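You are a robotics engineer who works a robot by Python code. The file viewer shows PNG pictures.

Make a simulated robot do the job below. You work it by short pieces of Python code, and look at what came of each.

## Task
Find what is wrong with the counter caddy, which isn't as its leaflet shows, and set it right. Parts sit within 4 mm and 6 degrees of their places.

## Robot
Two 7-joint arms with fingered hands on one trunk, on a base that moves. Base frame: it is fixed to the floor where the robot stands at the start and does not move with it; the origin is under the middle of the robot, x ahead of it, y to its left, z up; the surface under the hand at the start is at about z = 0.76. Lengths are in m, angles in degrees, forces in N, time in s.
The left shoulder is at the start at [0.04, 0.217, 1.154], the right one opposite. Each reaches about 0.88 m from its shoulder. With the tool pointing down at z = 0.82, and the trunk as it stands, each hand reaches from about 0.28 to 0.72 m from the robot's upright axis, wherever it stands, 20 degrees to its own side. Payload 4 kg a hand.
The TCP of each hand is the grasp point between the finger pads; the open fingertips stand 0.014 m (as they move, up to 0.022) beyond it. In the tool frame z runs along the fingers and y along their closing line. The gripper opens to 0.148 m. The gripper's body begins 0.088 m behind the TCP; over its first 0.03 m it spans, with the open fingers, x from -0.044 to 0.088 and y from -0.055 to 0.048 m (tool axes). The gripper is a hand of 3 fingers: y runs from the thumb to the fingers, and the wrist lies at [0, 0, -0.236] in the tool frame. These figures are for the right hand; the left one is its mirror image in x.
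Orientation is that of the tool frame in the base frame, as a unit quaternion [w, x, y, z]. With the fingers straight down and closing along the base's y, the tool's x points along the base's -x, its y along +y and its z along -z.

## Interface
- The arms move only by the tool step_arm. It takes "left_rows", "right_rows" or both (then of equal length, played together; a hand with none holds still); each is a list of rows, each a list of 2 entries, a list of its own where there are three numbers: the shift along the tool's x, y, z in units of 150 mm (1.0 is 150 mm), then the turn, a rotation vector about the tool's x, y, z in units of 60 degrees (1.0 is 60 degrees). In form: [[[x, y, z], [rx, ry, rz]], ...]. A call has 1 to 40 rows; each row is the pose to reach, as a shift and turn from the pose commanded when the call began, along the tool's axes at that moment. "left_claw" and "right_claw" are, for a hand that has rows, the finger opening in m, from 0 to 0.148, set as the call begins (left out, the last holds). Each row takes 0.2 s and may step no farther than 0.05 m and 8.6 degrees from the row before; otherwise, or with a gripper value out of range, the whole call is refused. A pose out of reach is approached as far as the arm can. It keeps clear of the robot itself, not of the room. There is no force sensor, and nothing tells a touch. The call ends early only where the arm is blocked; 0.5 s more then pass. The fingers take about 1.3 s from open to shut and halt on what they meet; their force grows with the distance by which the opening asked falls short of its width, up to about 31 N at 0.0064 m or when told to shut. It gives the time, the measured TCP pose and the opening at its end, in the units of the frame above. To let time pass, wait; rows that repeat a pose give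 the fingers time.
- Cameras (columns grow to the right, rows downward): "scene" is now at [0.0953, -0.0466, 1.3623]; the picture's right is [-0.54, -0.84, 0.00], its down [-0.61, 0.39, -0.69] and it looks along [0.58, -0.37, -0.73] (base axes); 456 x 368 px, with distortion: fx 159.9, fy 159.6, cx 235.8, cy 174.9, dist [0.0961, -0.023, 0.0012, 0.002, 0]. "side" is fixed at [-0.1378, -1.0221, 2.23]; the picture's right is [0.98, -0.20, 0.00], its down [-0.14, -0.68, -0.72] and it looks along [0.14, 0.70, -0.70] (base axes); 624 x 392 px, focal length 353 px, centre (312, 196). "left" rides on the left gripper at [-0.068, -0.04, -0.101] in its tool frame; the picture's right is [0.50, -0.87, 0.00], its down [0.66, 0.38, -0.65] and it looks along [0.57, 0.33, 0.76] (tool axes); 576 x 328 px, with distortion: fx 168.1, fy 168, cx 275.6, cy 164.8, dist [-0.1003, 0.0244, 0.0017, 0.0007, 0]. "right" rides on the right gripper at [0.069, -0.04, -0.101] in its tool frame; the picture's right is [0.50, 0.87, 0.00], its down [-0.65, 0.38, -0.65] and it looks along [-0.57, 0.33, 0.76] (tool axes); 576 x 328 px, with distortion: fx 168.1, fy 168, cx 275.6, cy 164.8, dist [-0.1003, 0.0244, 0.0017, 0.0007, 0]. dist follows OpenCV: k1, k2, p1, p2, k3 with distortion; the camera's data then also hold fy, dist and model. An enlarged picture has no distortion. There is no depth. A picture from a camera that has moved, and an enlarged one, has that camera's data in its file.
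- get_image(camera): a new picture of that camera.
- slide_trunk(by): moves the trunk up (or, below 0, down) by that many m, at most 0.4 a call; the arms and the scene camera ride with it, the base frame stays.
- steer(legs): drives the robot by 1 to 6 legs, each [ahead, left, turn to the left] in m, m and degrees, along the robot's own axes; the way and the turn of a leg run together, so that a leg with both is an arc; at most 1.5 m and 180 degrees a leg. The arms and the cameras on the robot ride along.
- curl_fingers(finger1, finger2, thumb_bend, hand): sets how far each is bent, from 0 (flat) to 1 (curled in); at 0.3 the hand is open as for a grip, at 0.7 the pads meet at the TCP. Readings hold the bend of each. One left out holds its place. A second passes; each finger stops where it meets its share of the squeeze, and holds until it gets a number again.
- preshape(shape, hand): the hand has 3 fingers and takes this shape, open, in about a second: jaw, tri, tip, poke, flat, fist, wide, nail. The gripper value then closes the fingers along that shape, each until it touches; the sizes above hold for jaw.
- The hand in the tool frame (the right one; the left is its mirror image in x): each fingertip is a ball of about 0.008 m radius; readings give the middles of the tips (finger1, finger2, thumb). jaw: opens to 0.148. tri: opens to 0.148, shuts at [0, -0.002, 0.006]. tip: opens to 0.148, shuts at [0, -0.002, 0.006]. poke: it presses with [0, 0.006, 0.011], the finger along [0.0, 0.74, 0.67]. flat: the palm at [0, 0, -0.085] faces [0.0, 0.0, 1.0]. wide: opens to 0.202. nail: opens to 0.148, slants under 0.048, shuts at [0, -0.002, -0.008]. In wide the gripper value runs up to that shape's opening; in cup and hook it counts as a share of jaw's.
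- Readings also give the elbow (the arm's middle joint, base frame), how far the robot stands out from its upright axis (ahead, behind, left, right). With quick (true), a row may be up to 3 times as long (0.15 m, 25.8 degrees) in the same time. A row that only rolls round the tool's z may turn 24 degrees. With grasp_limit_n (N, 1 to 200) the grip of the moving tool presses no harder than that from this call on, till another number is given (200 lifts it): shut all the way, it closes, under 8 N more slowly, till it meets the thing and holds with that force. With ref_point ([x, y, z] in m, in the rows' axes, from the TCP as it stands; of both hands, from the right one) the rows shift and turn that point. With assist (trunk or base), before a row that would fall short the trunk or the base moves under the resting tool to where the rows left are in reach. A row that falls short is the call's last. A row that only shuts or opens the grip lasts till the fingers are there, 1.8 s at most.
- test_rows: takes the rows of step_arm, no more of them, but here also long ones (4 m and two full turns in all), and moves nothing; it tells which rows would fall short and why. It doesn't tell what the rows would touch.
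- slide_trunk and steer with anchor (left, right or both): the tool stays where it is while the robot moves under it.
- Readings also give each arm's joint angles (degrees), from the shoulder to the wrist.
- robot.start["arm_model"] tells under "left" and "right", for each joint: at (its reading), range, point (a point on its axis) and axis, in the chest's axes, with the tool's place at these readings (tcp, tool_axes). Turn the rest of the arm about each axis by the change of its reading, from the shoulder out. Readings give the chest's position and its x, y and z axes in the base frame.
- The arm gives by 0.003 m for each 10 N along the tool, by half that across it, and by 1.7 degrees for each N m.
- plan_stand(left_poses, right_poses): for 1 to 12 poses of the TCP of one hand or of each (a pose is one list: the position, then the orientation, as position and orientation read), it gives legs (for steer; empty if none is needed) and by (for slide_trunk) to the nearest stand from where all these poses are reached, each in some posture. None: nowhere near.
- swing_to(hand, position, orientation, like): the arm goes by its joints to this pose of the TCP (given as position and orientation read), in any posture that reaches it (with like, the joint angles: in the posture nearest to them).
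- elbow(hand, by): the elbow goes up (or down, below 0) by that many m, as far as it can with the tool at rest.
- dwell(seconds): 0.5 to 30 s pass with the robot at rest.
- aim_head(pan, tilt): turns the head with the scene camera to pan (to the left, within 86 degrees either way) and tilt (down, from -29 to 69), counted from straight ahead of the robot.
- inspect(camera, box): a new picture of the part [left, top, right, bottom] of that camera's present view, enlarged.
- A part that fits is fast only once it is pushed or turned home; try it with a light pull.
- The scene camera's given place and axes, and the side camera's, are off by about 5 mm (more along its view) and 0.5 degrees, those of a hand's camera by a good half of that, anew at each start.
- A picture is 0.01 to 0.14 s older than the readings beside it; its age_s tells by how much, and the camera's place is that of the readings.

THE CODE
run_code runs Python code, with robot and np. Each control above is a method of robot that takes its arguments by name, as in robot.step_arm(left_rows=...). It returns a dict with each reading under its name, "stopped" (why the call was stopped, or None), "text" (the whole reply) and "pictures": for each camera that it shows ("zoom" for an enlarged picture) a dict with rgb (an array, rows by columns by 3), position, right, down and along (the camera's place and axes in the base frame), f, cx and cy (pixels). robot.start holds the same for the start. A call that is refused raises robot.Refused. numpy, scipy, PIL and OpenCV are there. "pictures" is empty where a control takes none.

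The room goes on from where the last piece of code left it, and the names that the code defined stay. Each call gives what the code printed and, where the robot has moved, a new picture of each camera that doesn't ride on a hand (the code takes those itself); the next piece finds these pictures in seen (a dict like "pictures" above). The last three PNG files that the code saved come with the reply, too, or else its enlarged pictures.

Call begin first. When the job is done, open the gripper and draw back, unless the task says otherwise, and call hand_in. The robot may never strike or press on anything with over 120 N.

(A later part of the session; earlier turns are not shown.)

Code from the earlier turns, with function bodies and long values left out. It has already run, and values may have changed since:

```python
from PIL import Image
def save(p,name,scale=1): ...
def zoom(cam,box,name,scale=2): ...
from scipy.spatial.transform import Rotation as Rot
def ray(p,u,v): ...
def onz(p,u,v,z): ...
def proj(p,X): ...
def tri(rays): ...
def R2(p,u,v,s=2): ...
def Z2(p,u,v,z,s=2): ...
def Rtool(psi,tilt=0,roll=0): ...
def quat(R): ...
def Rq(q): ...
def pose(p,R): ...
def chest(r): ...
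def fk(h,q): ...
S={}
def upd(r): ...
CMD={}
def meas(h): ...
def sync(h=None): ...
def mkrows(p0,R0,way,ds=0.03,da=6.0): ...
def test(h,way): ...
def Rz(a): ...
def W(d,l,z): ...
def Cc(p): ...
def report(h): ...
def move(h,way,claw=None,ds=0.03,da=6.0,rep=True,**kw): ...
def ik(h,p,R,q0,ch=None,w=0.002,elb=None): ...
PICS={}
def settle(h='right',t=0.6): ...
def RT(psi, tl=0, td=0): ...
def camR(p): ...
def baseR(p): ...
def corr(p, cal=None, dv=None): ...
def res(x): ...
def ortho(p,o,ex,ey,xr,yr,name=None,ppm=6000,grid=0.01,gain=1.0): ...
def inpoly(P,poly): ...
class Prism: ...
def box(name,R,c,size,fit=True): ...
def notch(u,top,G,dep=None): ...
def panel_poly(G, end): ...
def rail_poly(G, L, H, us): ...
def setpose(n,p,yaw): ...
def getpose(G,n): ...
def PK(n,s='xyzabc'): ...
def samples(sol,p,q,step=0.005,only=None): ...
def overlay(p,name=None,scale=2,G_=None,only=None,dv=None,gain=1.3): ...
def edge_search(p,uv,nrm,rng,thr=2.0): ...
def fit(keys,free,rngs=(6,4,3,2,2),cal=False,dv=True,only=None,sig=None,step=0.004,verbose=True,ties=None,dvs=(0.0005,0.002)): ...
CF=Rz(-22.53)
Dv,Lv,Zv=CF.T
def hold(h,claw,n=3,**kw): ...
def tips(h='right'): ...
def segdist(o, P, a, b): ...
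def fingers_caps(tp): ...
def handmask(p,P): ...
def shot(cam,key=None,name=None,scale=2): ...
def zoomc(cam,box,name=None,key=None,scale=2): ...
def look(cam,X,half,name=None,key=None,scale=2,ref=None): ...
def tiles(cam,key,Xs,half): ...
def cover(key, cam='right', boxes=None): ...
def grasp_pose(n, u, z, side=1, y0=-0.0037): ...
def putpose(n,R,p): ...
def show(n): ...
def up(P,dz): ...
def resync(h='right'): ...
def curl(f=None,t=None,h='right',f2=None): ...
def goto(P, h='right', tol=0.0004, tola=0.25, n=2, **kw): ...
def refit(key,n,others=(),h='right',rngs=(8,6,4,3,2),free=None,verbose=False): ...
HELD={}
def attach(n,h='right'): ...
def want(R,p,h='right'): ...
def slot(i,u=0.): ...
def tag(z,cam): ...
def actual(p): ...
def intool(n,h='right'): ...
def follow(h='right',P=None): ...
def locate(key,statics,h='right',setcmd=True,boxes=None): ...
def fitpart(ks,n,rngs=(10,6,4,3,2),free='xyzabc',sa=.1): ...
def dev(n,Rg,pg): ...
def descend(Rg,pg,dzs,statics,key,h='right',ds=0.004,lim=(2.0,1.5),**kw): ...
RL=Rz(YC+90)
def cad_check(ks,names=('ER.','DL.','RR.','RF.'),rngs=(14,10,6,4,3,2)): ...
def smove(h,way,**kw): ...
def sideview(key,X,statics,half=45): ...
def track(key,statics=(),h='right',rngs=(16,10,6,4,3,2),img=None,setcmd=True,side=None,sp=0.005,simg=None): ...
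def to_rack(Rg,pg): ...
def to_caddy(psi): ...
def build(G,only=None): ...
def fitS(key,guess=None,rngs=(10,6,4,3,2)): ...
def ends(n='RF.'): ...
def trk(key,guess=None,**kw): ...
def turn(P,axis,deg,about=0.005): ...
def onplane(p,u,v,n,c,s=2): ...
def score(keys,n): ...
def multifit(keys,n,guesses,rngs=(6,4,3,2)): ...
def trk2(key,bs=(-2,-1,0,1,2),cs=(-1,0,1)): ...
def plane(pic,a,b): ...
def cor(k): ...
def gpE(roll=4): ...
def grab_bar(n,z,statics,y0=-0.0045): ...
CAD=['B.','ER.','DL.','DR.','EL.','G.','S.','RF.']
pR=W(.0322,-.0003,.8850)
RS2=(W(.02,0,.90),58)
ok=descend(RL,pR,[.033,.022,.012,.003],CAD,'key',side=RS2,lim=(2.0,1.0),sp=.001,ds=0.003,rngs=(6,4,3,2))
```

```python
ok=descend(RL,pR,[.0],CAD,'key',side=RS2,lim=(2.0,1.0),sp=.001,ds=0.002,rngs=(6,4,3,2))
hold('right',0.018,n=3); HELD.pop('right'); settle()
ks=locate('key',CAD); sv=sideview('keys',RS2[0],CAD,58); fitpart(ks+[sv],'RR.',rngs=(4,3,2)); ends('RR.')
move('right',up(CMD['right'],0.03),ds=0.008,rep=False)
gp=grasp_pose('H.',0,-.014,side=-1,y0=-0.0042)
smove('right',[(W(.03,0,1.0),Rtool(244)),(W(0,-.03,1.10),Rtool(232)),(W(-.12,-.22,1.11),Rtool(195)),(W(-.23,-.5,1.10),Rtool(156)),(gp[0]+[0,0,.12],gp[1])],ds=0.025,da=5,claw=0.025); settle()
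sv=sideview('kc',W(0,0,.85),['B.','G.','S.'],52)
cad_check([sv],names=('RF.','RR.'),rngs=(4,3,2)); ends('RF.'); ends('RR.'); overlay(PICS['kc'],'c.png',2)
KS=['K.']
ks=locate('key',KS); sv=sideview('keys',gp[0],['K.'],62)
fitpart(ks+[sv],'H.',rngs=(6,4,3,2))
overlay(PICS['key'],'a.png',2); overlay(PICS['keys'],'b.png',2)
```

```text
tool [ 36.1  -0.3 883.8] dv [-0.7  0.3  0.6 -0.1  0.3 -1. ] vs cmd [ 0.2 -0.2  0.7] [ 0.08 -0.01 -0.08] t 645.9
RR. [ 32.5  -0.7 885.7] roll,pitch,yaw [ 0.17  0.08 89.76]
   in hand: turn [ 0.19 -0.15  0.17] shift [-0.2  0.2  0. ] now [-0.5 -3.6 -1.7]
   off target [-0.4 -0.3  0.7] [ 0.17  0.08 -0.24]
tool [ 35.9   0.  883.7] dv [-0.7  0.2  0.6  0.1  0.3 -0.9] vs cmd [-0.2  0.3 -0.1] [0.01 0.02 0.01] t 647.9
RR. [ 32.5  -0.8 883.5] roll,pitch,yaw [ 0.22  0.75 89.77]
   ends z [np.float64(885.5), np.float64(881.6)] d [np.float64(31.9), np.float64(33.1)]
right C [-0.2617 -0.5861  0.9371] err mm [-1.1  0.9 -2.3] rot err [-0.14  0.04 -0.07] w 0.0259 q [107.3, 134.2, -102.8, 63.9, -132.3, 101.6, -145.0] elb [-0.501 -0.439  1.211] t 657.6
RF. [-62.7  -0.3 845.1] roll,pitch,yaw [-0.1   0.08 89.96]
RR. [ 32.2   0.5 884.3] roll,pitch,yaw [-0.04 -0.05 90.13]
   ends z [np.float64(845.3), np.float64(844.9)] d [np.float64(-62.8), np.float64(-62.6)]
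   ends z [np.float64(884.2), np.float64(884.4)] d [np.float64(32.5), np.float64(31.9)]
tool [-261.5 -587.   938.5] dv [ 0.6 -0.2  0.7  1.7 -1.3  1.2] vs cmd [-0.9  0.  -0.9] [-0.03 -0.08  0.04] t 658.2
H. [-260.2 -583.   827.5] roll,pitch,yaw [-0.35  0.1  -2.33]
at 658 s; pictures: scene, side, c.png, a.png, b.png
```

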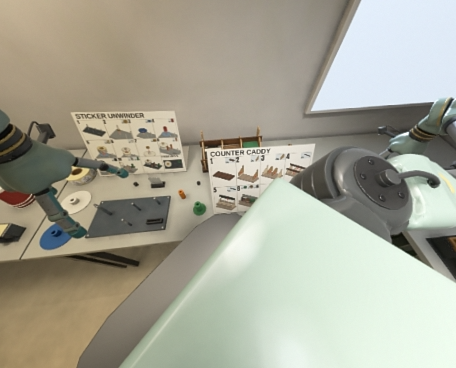

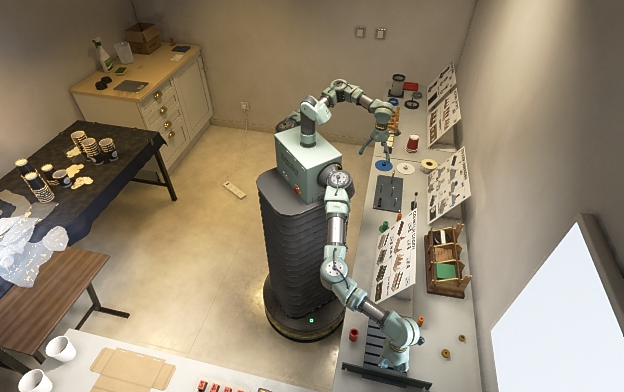

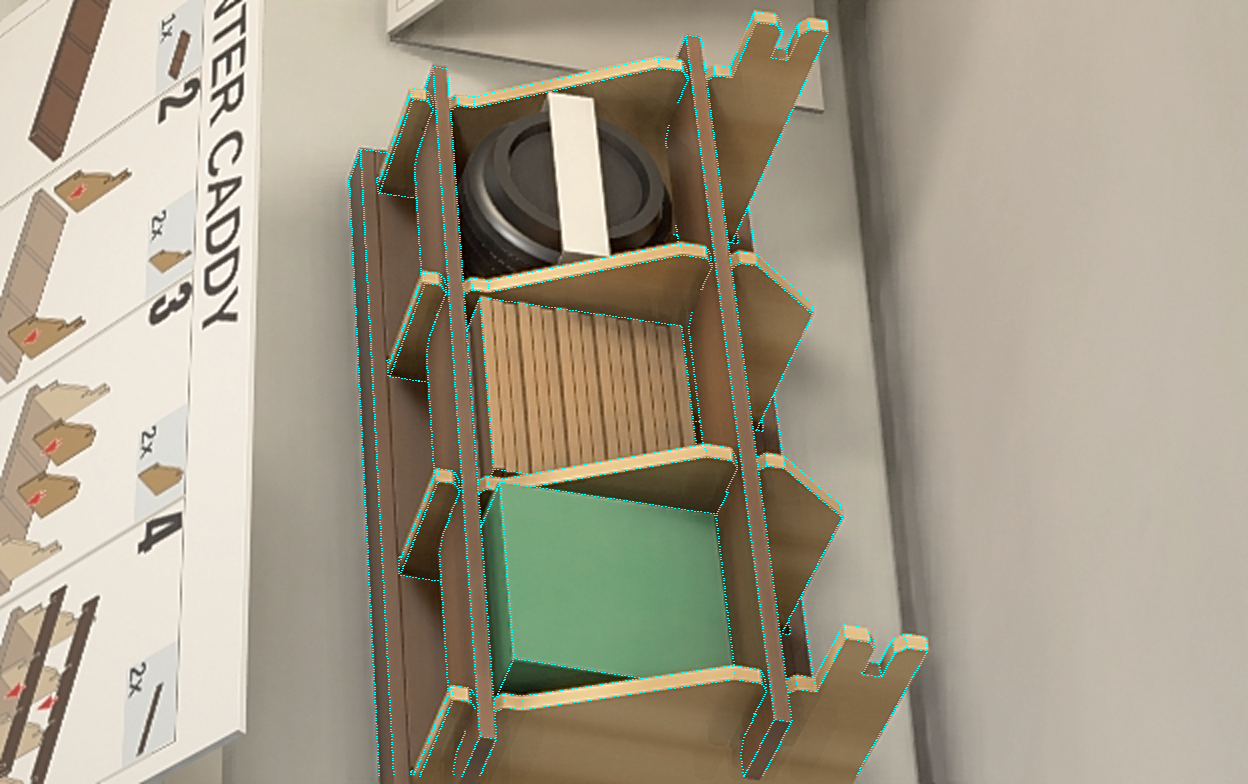

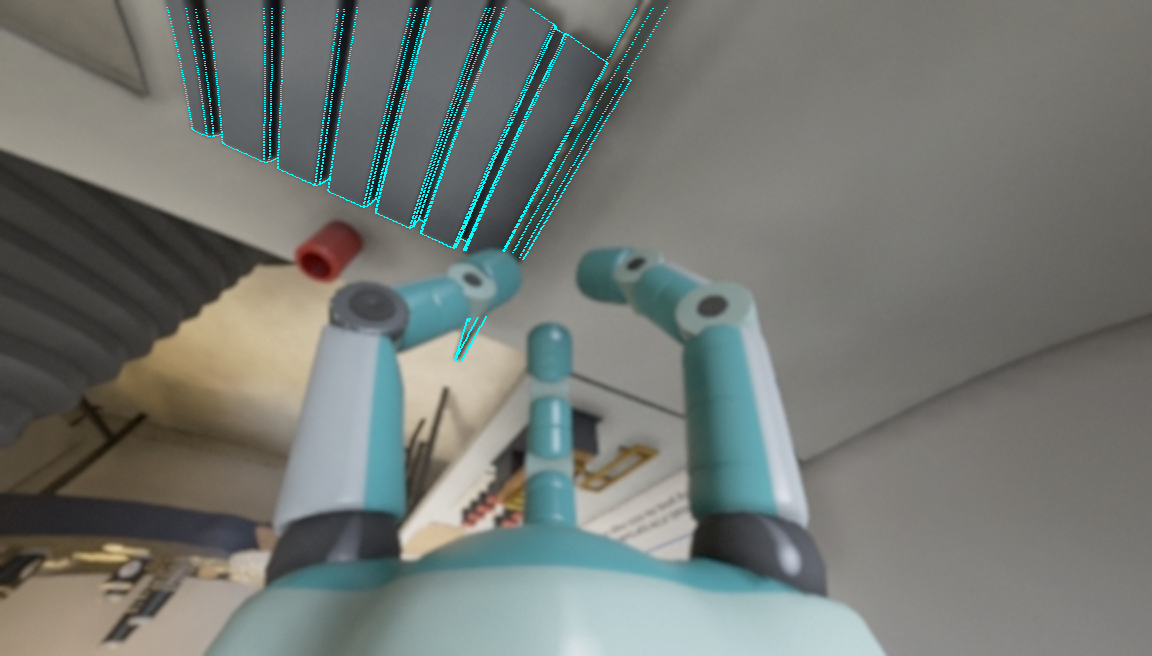

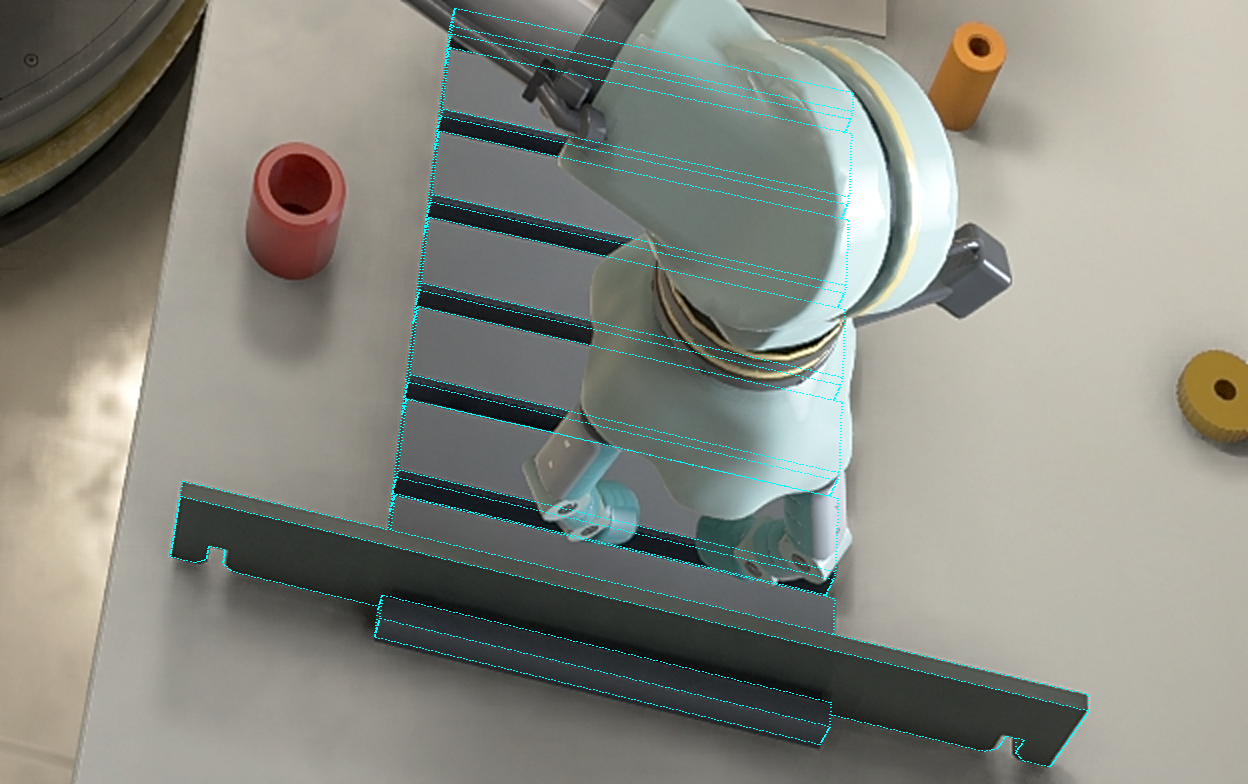

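```python
putpose('RF.',RL,W(-.0625,-.0003,.8452)); putpose('RR.',RL,W(.0323,-.0001,.8845))
CAD=['B.','ER.','DL.','DR.','EL.','G.','S.','RF.','RR.']
gp=grab_bar('H.',-.015,KS,y0=-0.0042)
r=hold('right',0.0,n=5,grasp_limit_n=15); settle(); tips('right')
ks=locate('key',KS); sv=sideview('keys',gp[0],['K.'],62); fitpart(ks+[sv],'H.',rngs=(6,4,3,2)); attach('H.'); print(HELD)
Xs=gp[0]+[0,0,.02]
move('right',up(CMD['right'],0.010),ds=0.003,rep=False); settle()
track('key',KS,side=(Xs,62),sp=.001,rngs=(8,6,4,3,2))
move('right',up(CMD['right'],0.025),ds=0.005,rep=False); settle()
track('key',KS,side=(Xs,62),sp=.001,rngs=(8,6,4,3,2))
move('right',up(CMD['right'],0.04),ds=0.012,rep=False); settle('right',1.0)
track('key',KS,side=(Xs+[0,0,.03],64),sp=.001,rngs=(8,6,4,3,2),img='a.png',simg='b.png'); tips('right')
```

```text
right C [-0.2592 -0.587   0.8533] err mm [ 1.2  0.2 -0.3] rot err [ 0.12 -0.16 -0.1 ] w 0.0259 q [119.0, 133.0, -114.4, 53.7, -131.8, 91.4, -145.7] elb [-0.479 -0.426  1.159] t 660.6
tool [-259.4 -587.4  854. ] dv [ 0.1 -0.4  0.4  0.9 -0.8  1. ] vs cmd [ 0.9 -0.2  0.5] [ 0.2  -0.17  0.01] t 661.2
tool [-259.9 -587.6  824.4] dv [-0.2 -0.7  1.3  0.5  0.4  1.1] vs cmd [ 0.5 -0.4 -0.2] [-0.27  0.03  0.01] t 663.2
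tool [-260.6 -586.8  817.2] dv [ 0.1 -0.2  0.1 -0.2  0.6  1.1] vs cmd [-0.2  0.4 -1.4] [0.13 0.02 0.03] t 664.7
grasp err [-0.2 -0.4  1.4]
0.0065 [0.71, 0.71, 0.67] [[0.0049, 0.0043, 0.0052], [-0.0059, 0.0039, 0.0043], [0.0003, -0.0132, 0.006]]
tool [-260.6 -587.   818.4] dv [-0.2 -0.6  1.2  1.5  0.3  0.8] vs cmd [-0.1 -0.1  1.3] [ 0.1   0.02 -0.01] t 667.0
H. [-260.7 -581.1  828. ] roll,pitch,yaw [-3.4  -0.29 -2.48]
{'right': ('H.', array([[ 1.    ,  0.0035, -0.0075],
       [ 0.003 , -0.9984, -0.0572],
       [-0.0077,  0.0571, -0.9983]]), array([-0.0003, -0.0059, -0.0096]))}
tool [-260.3 -586.7  829.1] dv [-0.1 -0.5  1.1  1.7  0.1  0.8] vs cmd [0.3 0.2 0.7] [ 0.01 -0.    0.02] t 668.9
H. [-260.3 -580.8  838.7] roll,pitch,yaw [-3.24 -0.47 -2.5 ]
   in hand: turn [0.15 0.18 0.04] shift [ 0.1 -0.1 -0.1] now [-0.2 -5.9 -9.6]
tool [-260.3 -585.8  851.7] dv [ 0.4  1.  -0.3 -1.4  0.4  1.2] vs cmd [-0.   0.9 -2.4] [-0.16 -0.09  0.06] t 670.8
H. [-259.7 -580.   861. ] roll,pitch,yaw [-3.64 -0.4  -2.64]
   in hand: turn [-0.25 -0.17  0.2 ] shift [0.6 0.1 0.3] now [ 0.4 -5.8 -9.4]
tool [-260.6 -586.5  893.2] dv [ 0.  -0.5  0.7  3.8  0.2  0.3] vs cmd [-0.3 -0.7  1.5] [ 0.24  0.13 -0.06] t 673.1
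H. [-260.3 -580.4  903.2] roll,pitch,yaw [-3.45 -0.4  -2.63]
   in hand: turn [-0.04  0.14 -0.07] shift [-0.4 -0.3 -0.7] now [  0.   -6.1 -10. ]
0.0065 [0.71, 0.71, 0.67] [[0.0049, 0.0043, 0.0052], [-0.0059, 0.0039, 0.0043], [0.0005, -0.0119, 0.006]]
at 673 s; pictures: scene, side, a.png, b.png
```

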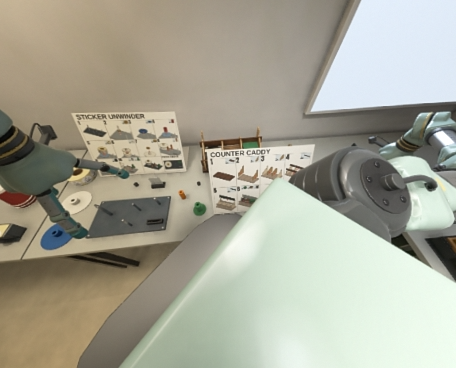

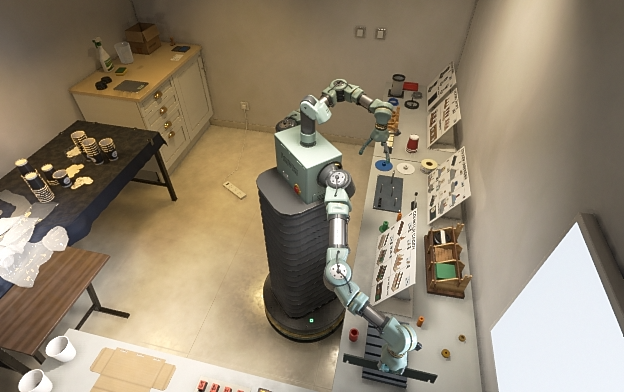

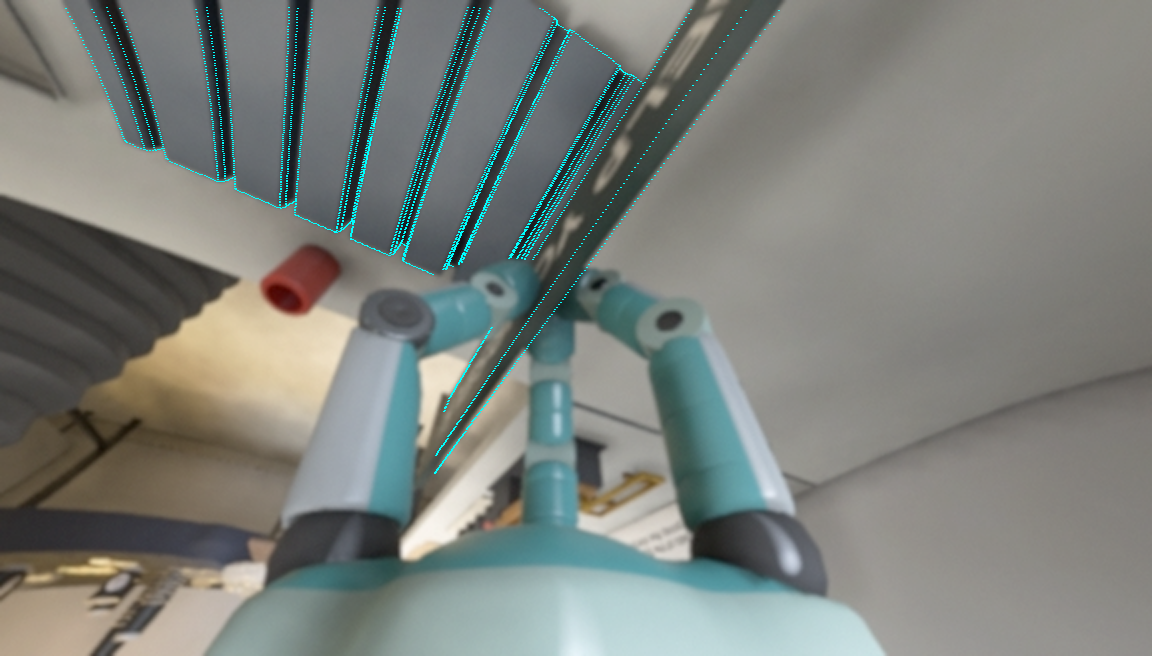

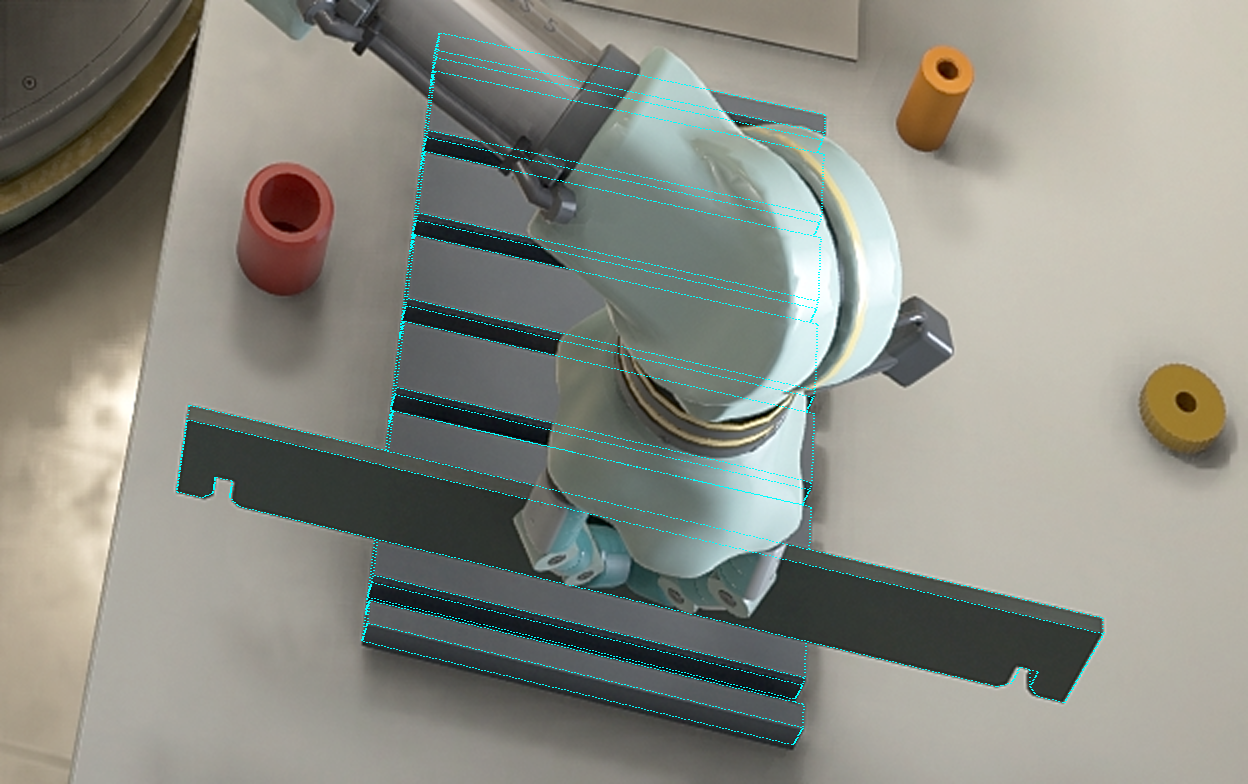

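```python
z1=zoomc('side',[470,195,610,283],None,'w1'); z2=zoomc('scene',[280,60,380,141],None,'w2'); z3=zoomc('side',[460,290,600,378],None,'w3')
Image.fromarray(PICS['w1']['rgb']).resize((1248,784)).save('a.png'); Image.fromarray(PICS['w2']['rgb']).resize((912,736)).save('b.png'); Image.fromarray(PICS['w3']['rgb']).resize((1248,784)).save('c.png')
print(PICS['w1']['rgb'].shape,PICS['w2']['rgb'].shape)
```

```text
(392, 624, 3) (373, 456, 3)
at 673 s; pictures: a.png, b.png, c.png
```

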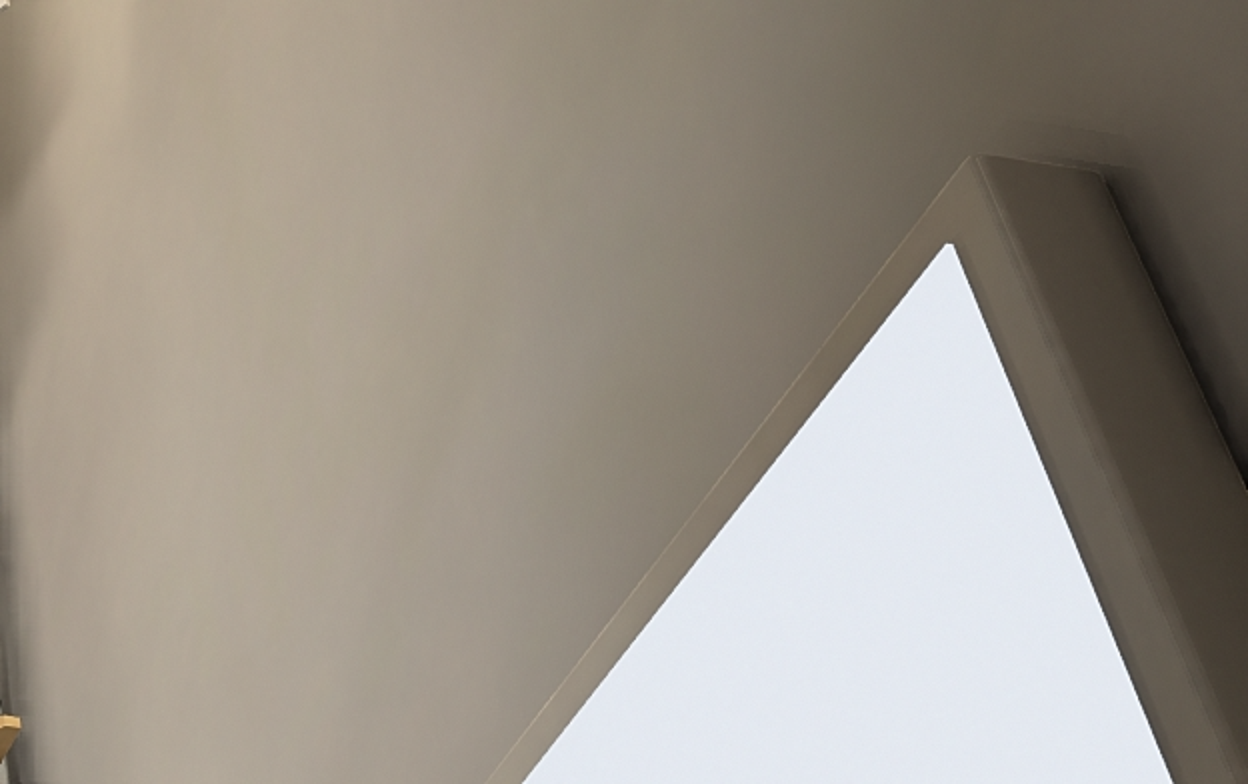

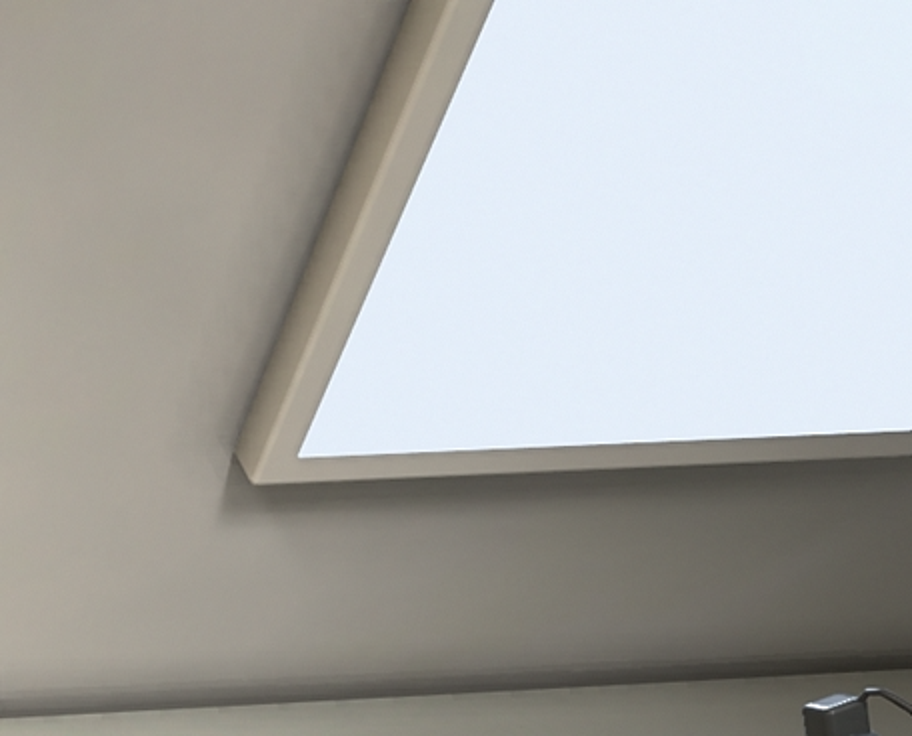

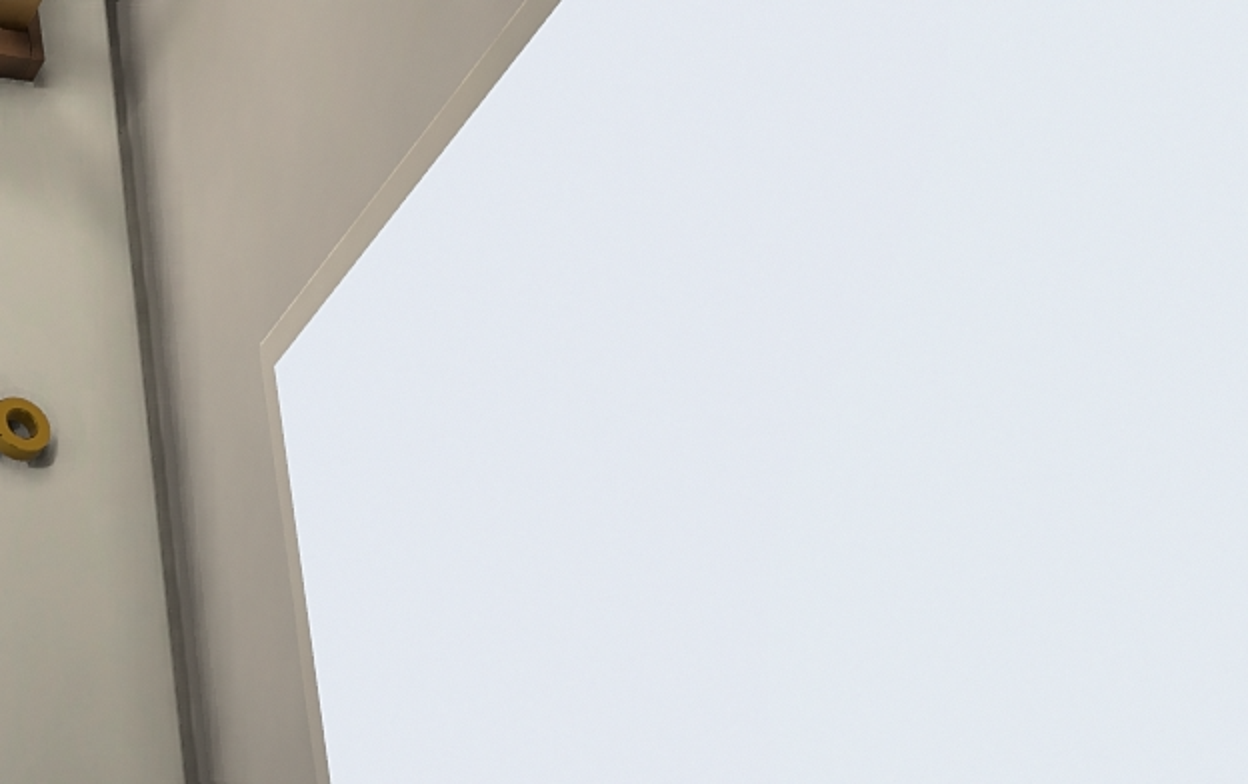

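```python
s=corr(PICS['w2']); c=corr(PICS['w3']); sy=373/736
X,e=tri([ray(s,255/2,484*sy),ray(c,260/2,345/2)]); print(Cc(X),e)
o,d=ray(s,234/2,455*sy)
Xb,e=tri([(o,d),(X,Dv)]); print('wall',Cc(Xb),e)
print('table edge',[Cc(onz(c,u/2,v/2,.761)).round(3) for u,v in [(107,5),(184,780)]])
```

```text
[ 0.0895 -0.4045  0.9568] [0.0019629046465440784, 0.0019629046465442115]
wall [ 0.1161 -0.404   0.9563] [0.0006854692287765739, 0.0006854692287763065]
table edge [array([ 0.127, -0.116,  0.761]), array([ 0.108, -0.507,  0.761])]
at 673 s; pictures: none, as the robot has not moved
```

```python
to_caddy(247.5)
pH=W(.0602,-.0002,.9405)
def wantH(dz,lean=0.0,dd=0.0):
    # hand leans by 'lean' deg toward the wall only; the sign's notch floor is put over the post's notch
    n,Ro,po=HELD['right']; Rt=RL@Ro.T
    zt=CF.T@Rt[:,2]; cur=np.degrees(np.arctan2(-zt[0],-zt[2]))   # lean of the hand toward the wall
    Q=Rot.from_rotvec(Lv*np.radians(lean-cur)).as_matrix()
    Rt=Q@Rt; Rs=Rt@Ro; ps=pH+[0,0,dz]+dd*Dv; c=np.array([0,0,-.035])
    ps=ps+RL@c-Rs@c
    return ps-Rt@po,Rt
w=wantH(.10); print(Cc(w[0]),CF.T@w[1][:,2],Cc(w[0]-.236*w[1][:,2]))
print(test('right',[(W(0,-.03,1.08),Rtool(240)),wantH(.10),wantH(.05),wantH(0)]))
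print(S.get('chest_position'), [k for k in S])
```

```text
right C [-0.0179 -0.0784  1.0967] err mm [ 2.1  1.6 -3.3] rot err [-0.56  0.13  0.06] w 0.0065 q [76.6, 78.2, -63.5, 87.9, -140.6, 130.0, -143.4] elb [-0.217 -0.271  1.273] t 679.7
[ 0.0642 -0.0003  1.0304] [ 0.     -0.0102 -0.9999] [0.0642 0.0021 1.2664]
every row is in reach
right fingertips at the last pose, as now bent (base frame): [[0.768, -0.185, 0.922], [0.764, -0.195, 0.923], [0.751, -0.183, 0.921]]
None ['stopped', 'clock', 'left_position', 'left_orientation', 'left_grip_width', 'left_shape', 'left_bend', 'left_fingertips', 'left_joint angles', 'left_elbow', 'right_position', 'right_orientation', 'right_grip_width', 'right_shape', 'right_bend', 'right_fingertips', 'right_joint angles', 'right_elbow', 'trunk travel left (down, up)', 'robot x, y, heading', 'stands out', 'chest position', 'chest axes', 'head pan, tilt', "right joints allow a turn about the tool's z of"]
at 680 s; pictures: scene, side
```

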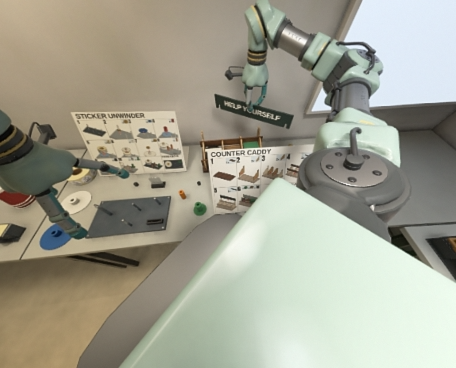

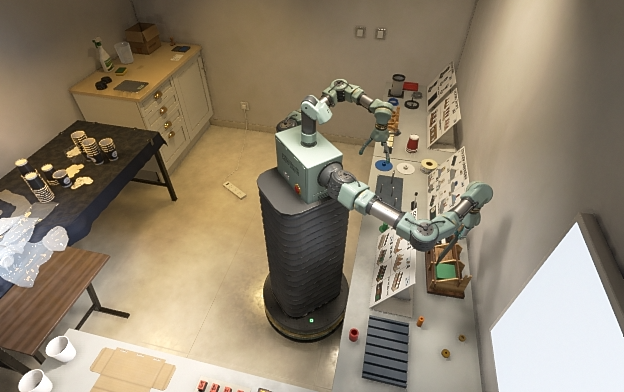

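```python
smove('right',[(W(0,-.03,1.07),Rtool(240)),wantH(.08,dd=-.025)],ds=0.015,da=4); settle()
HS2=(W(.05,0,.95),62)
track('key',CAD,side=HS2,sp=.001,rngs=(10,6,4,3,2))
smove('right',wantH(.065),ds=0.008); settle()
track('key',CAD,side=HS2,sp=.001,rngs=(8,6,4,3,2),img='a.png',simg='b.png'); dev('H.',RL,pH+[0,0,.065]); ends('H.'); report('right')
z=look('scene',W(.06,0,.95),45,None,'t1'); Image.fromarray(PICS['t1']['rgb']).resize((912,736)).save('c.png')
```

```text
right C [0.0404 0.0007 1.0074] err mm [ 1.1  1.  -3. ] rot err [-0.12  0.19 -0.08] w 0.0065 q [75.1, 62.2, -73.1, 67.0, -134.3, 110.9, -169.9] elb [-0.18  -0.18   1.248] t 683.6
tool [  39.9   -0.  1008.2] dv [-0.8  0.4  0.4  0.2  0.1  0. ] vs cmd [ 0.6  0.3 -2.2] [-0.12  0.17 -0.11] t 684.2
H. [  34.    -0.4 1017.9] roll,pitch,yaw [-2.8  -0.69 90.26]
   in hand: turn [ 0.44  0.81 -0.38] shift [-0.5  0.3  0.4] now [-0.4 -5.8 -9.6]
right C [0.065  0.0001 0.9948] err mm [ 0.8  0.1 -1. ] rot err [ 0.09 -0.09  0.23] w 0.0065 q [80.6, 58.3, -84.8, 56.3, -125.9, 103.0, -171.9] elb [-0.171 -0.153  1.259] t 685.6
tool [ 65.1   0.2 995.5] dv [ 0.3  0.2  0.1  1.1  1.5 -0.8] vs cmd [ 0.8  0.2 -0.3] [ 0.14 -0.03  0.18] t 686.2
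H. [  59.4   -0.5 1004.5] roll,pitch,yaw [-2.99  0.26 90.03]
   in hand: turn [ 0.01 -0.4   0.15] shift [-0.4  0.2  0.7] now [-0.8 -5.7 -9. ]
   off target [-0.3  0.8 -1. ] [-2.99  0.26  0.04]
   ends z [np.float64(1005.2), np.float64(1003.8)] d [np.float64(59.5), np.float64(59.3)]
right C [ 0.0649 -0.0001  0.995 ] err mm [-0.2 -0.3 -0.5] rot err [-0.04 -0.06  0.05] w 0.0065 q [80.6, 58.3, -84.8, 56.3, -125.8, 103.0, -171.9] elb [-0.171 -0.153  1.259] t 686.2
at 686 s; pictures: scene, side, a.png, b.png, c.png
```

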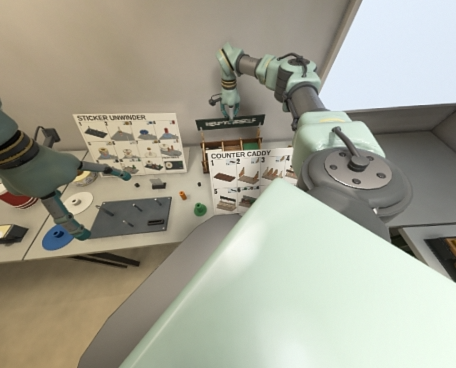

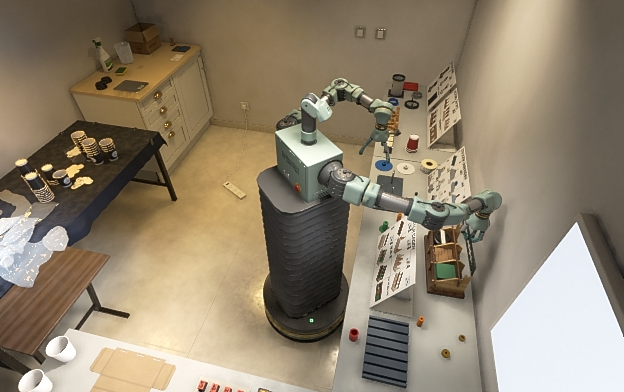

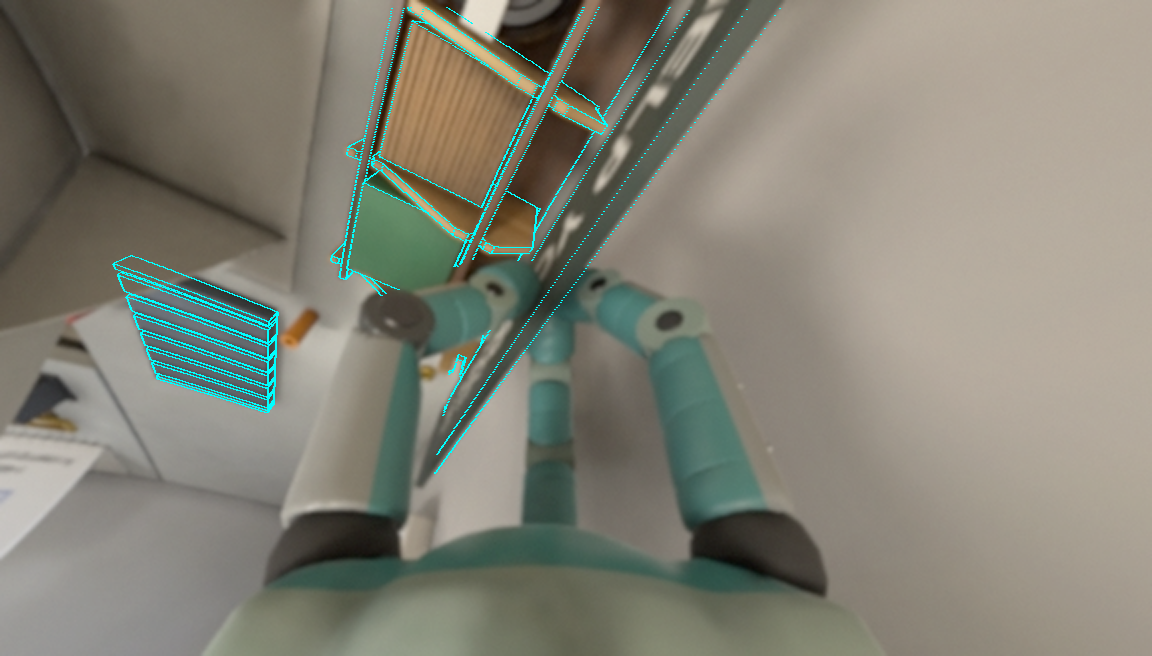

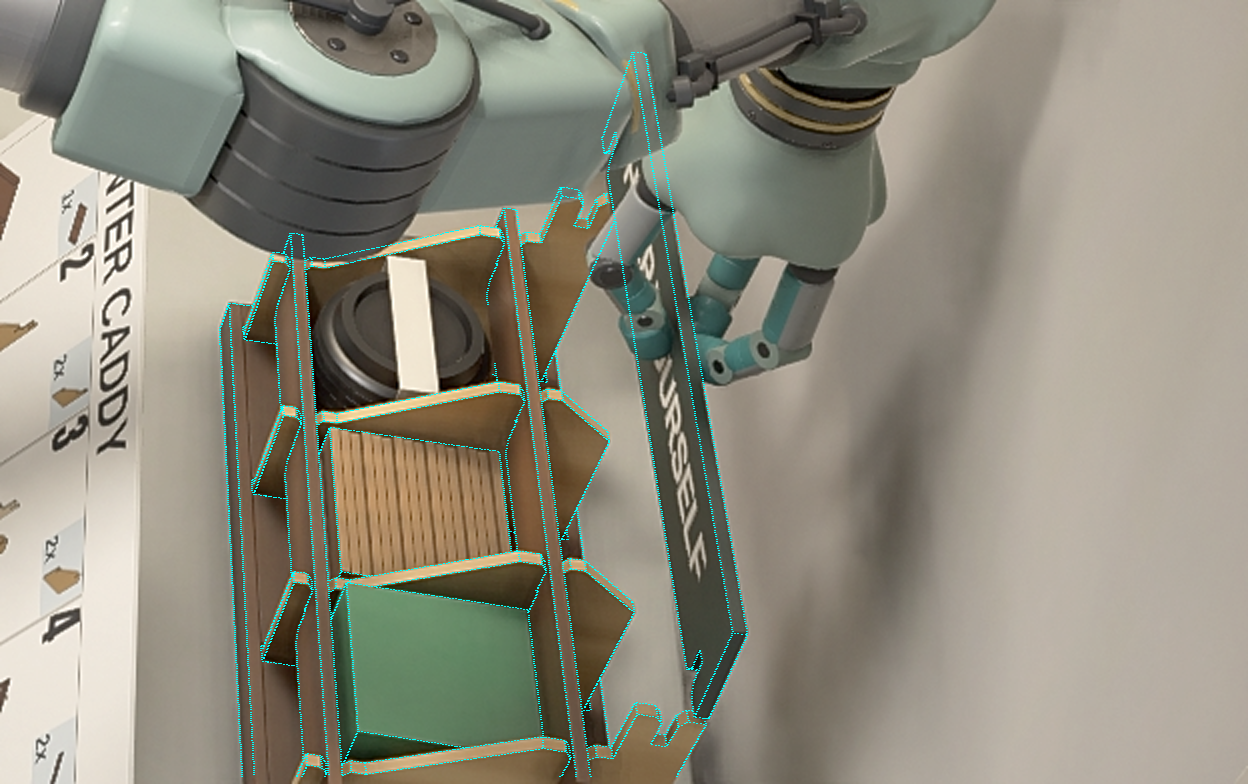

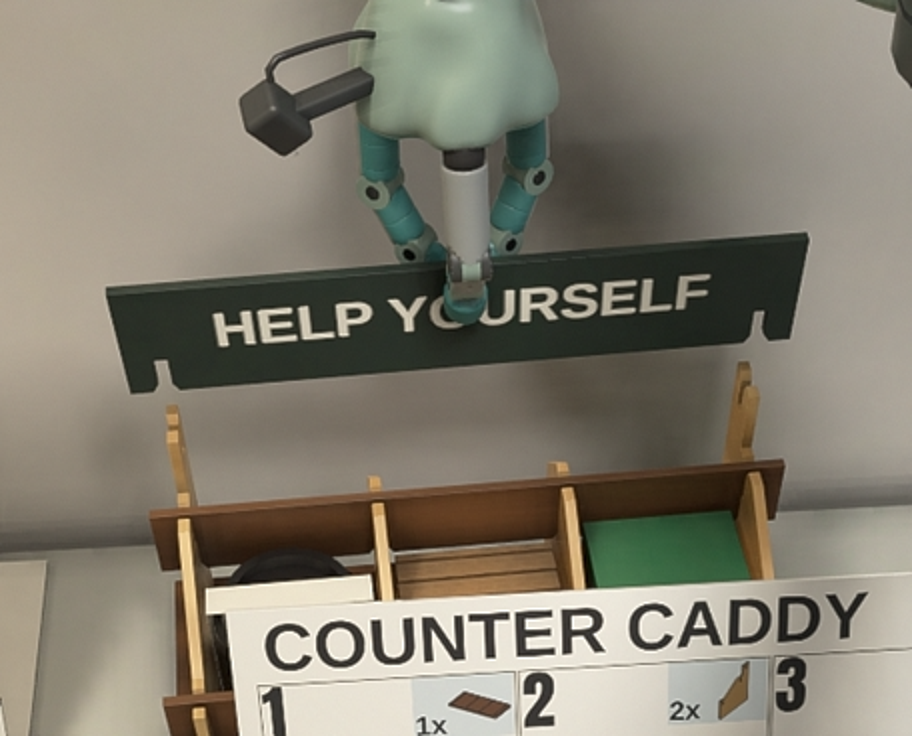

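```python
HS2=(W(.05,0,.92),58)
def descH(dzs,ds=0.003):
    for dz in dzs:
        move('right',wantH(dz),ds=ds,da=2,rep=False); settle('right',0.5)
        track('key',CAD,side=HS2,sp=.001,rngs=(6,4,3,2)); d,a=dev('H.',RL,pH+[0,0,dz])
        if abs(d[0])>2 or abs(d[1])>3.2 or abs(d[2])>2 or abs(a[1:]).max()>1.0 or abs(a[0])>4.5: print('HALT',dz); return False
    return True
ok=descH([.046,.034,.023])
ends('H.'); overlay(PICS['key'],'a.png',2); overlay(PICS['keys'],'b.png',2); report('right')
z=look('scene',W(.06,0,.93),40,None,'t1'); Image.fromarray(PICS['t1']['rgb']).resize((912,736)).save('c.png')
```

```text
tool [ 63.9   0.2 977.8] dv [ 0.1 -0.1  0.7  0.3  1.  -1.9] vs cmd [-0.1 -0.3  0.4] [-0.27 -0.03  0.06] t 688.4
H. [ 58.3  -0.4 986.7] roll,pitch,yaw [-2.96  0.15 90.09]
   in hand: turn [ 0.02  0.11 -0.03] shift [0.1 0.  0.1] now [-0.7 -5.6 -8.8]
   off target [-0.2  1.9  0.2] [-2.96  0.15  0.09]
tool [ 63.1   0.5 965.4] dv [ 0.1  0.   1.6  0.4  2.4 -0.6] vs cmd [-0.9  0.1 -0.2] [-0.18 -0.04 -0.39] t 690.3
H. [ 57.4  -0.4 974.6] roll,pitch,yaw [-2.98  0.1  89.67]
   in hand: turn [-0.    0.08 -0.06] shift [-0.4 -0.1 -0.3] now [-1.1 -5.7 -9.2]
   off target [-0.2  2.8  0.1] [-2.98  0.11 -0.33]
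tool [ 65.2   0.5 954.2] dv [-0.  -0.4  1.  -0.   2.3 -2.2] vs cmd [ 1.1 -0.3 -0.1] [-0.06  0.2   0.16] t 691.9
H. [ 59.5  -0.5 963.4] roll,pitch,yaw [-2.63  0.21 90.09]
   in hand: turn [ 0.12 -0.15  0.07] shift [ 0. -0.  0.] now [-1.1 -5.7 -9.1]
   off target [-0.3  0.7 -0.1] [-2.63  0.21  0.1 ]
   ends z [np.float64(963.9), np.float64(962.8)] d [np.float64(59.8), np.float64(59.3)]
right C [0.0655 0.0005 0.9535] err mm [ 0.3  0.1 -0.7] rot err [ 0.08 -0.1   0.16] w 0.0065 q [75.4, 56.6, -83.5, 53.2, -123.7, 97.4, -170.8] elb [-0.175 -0.144  1.238] t 691.9
at 692 s; pictures: scene, side, a.png, b.png, c.png
```

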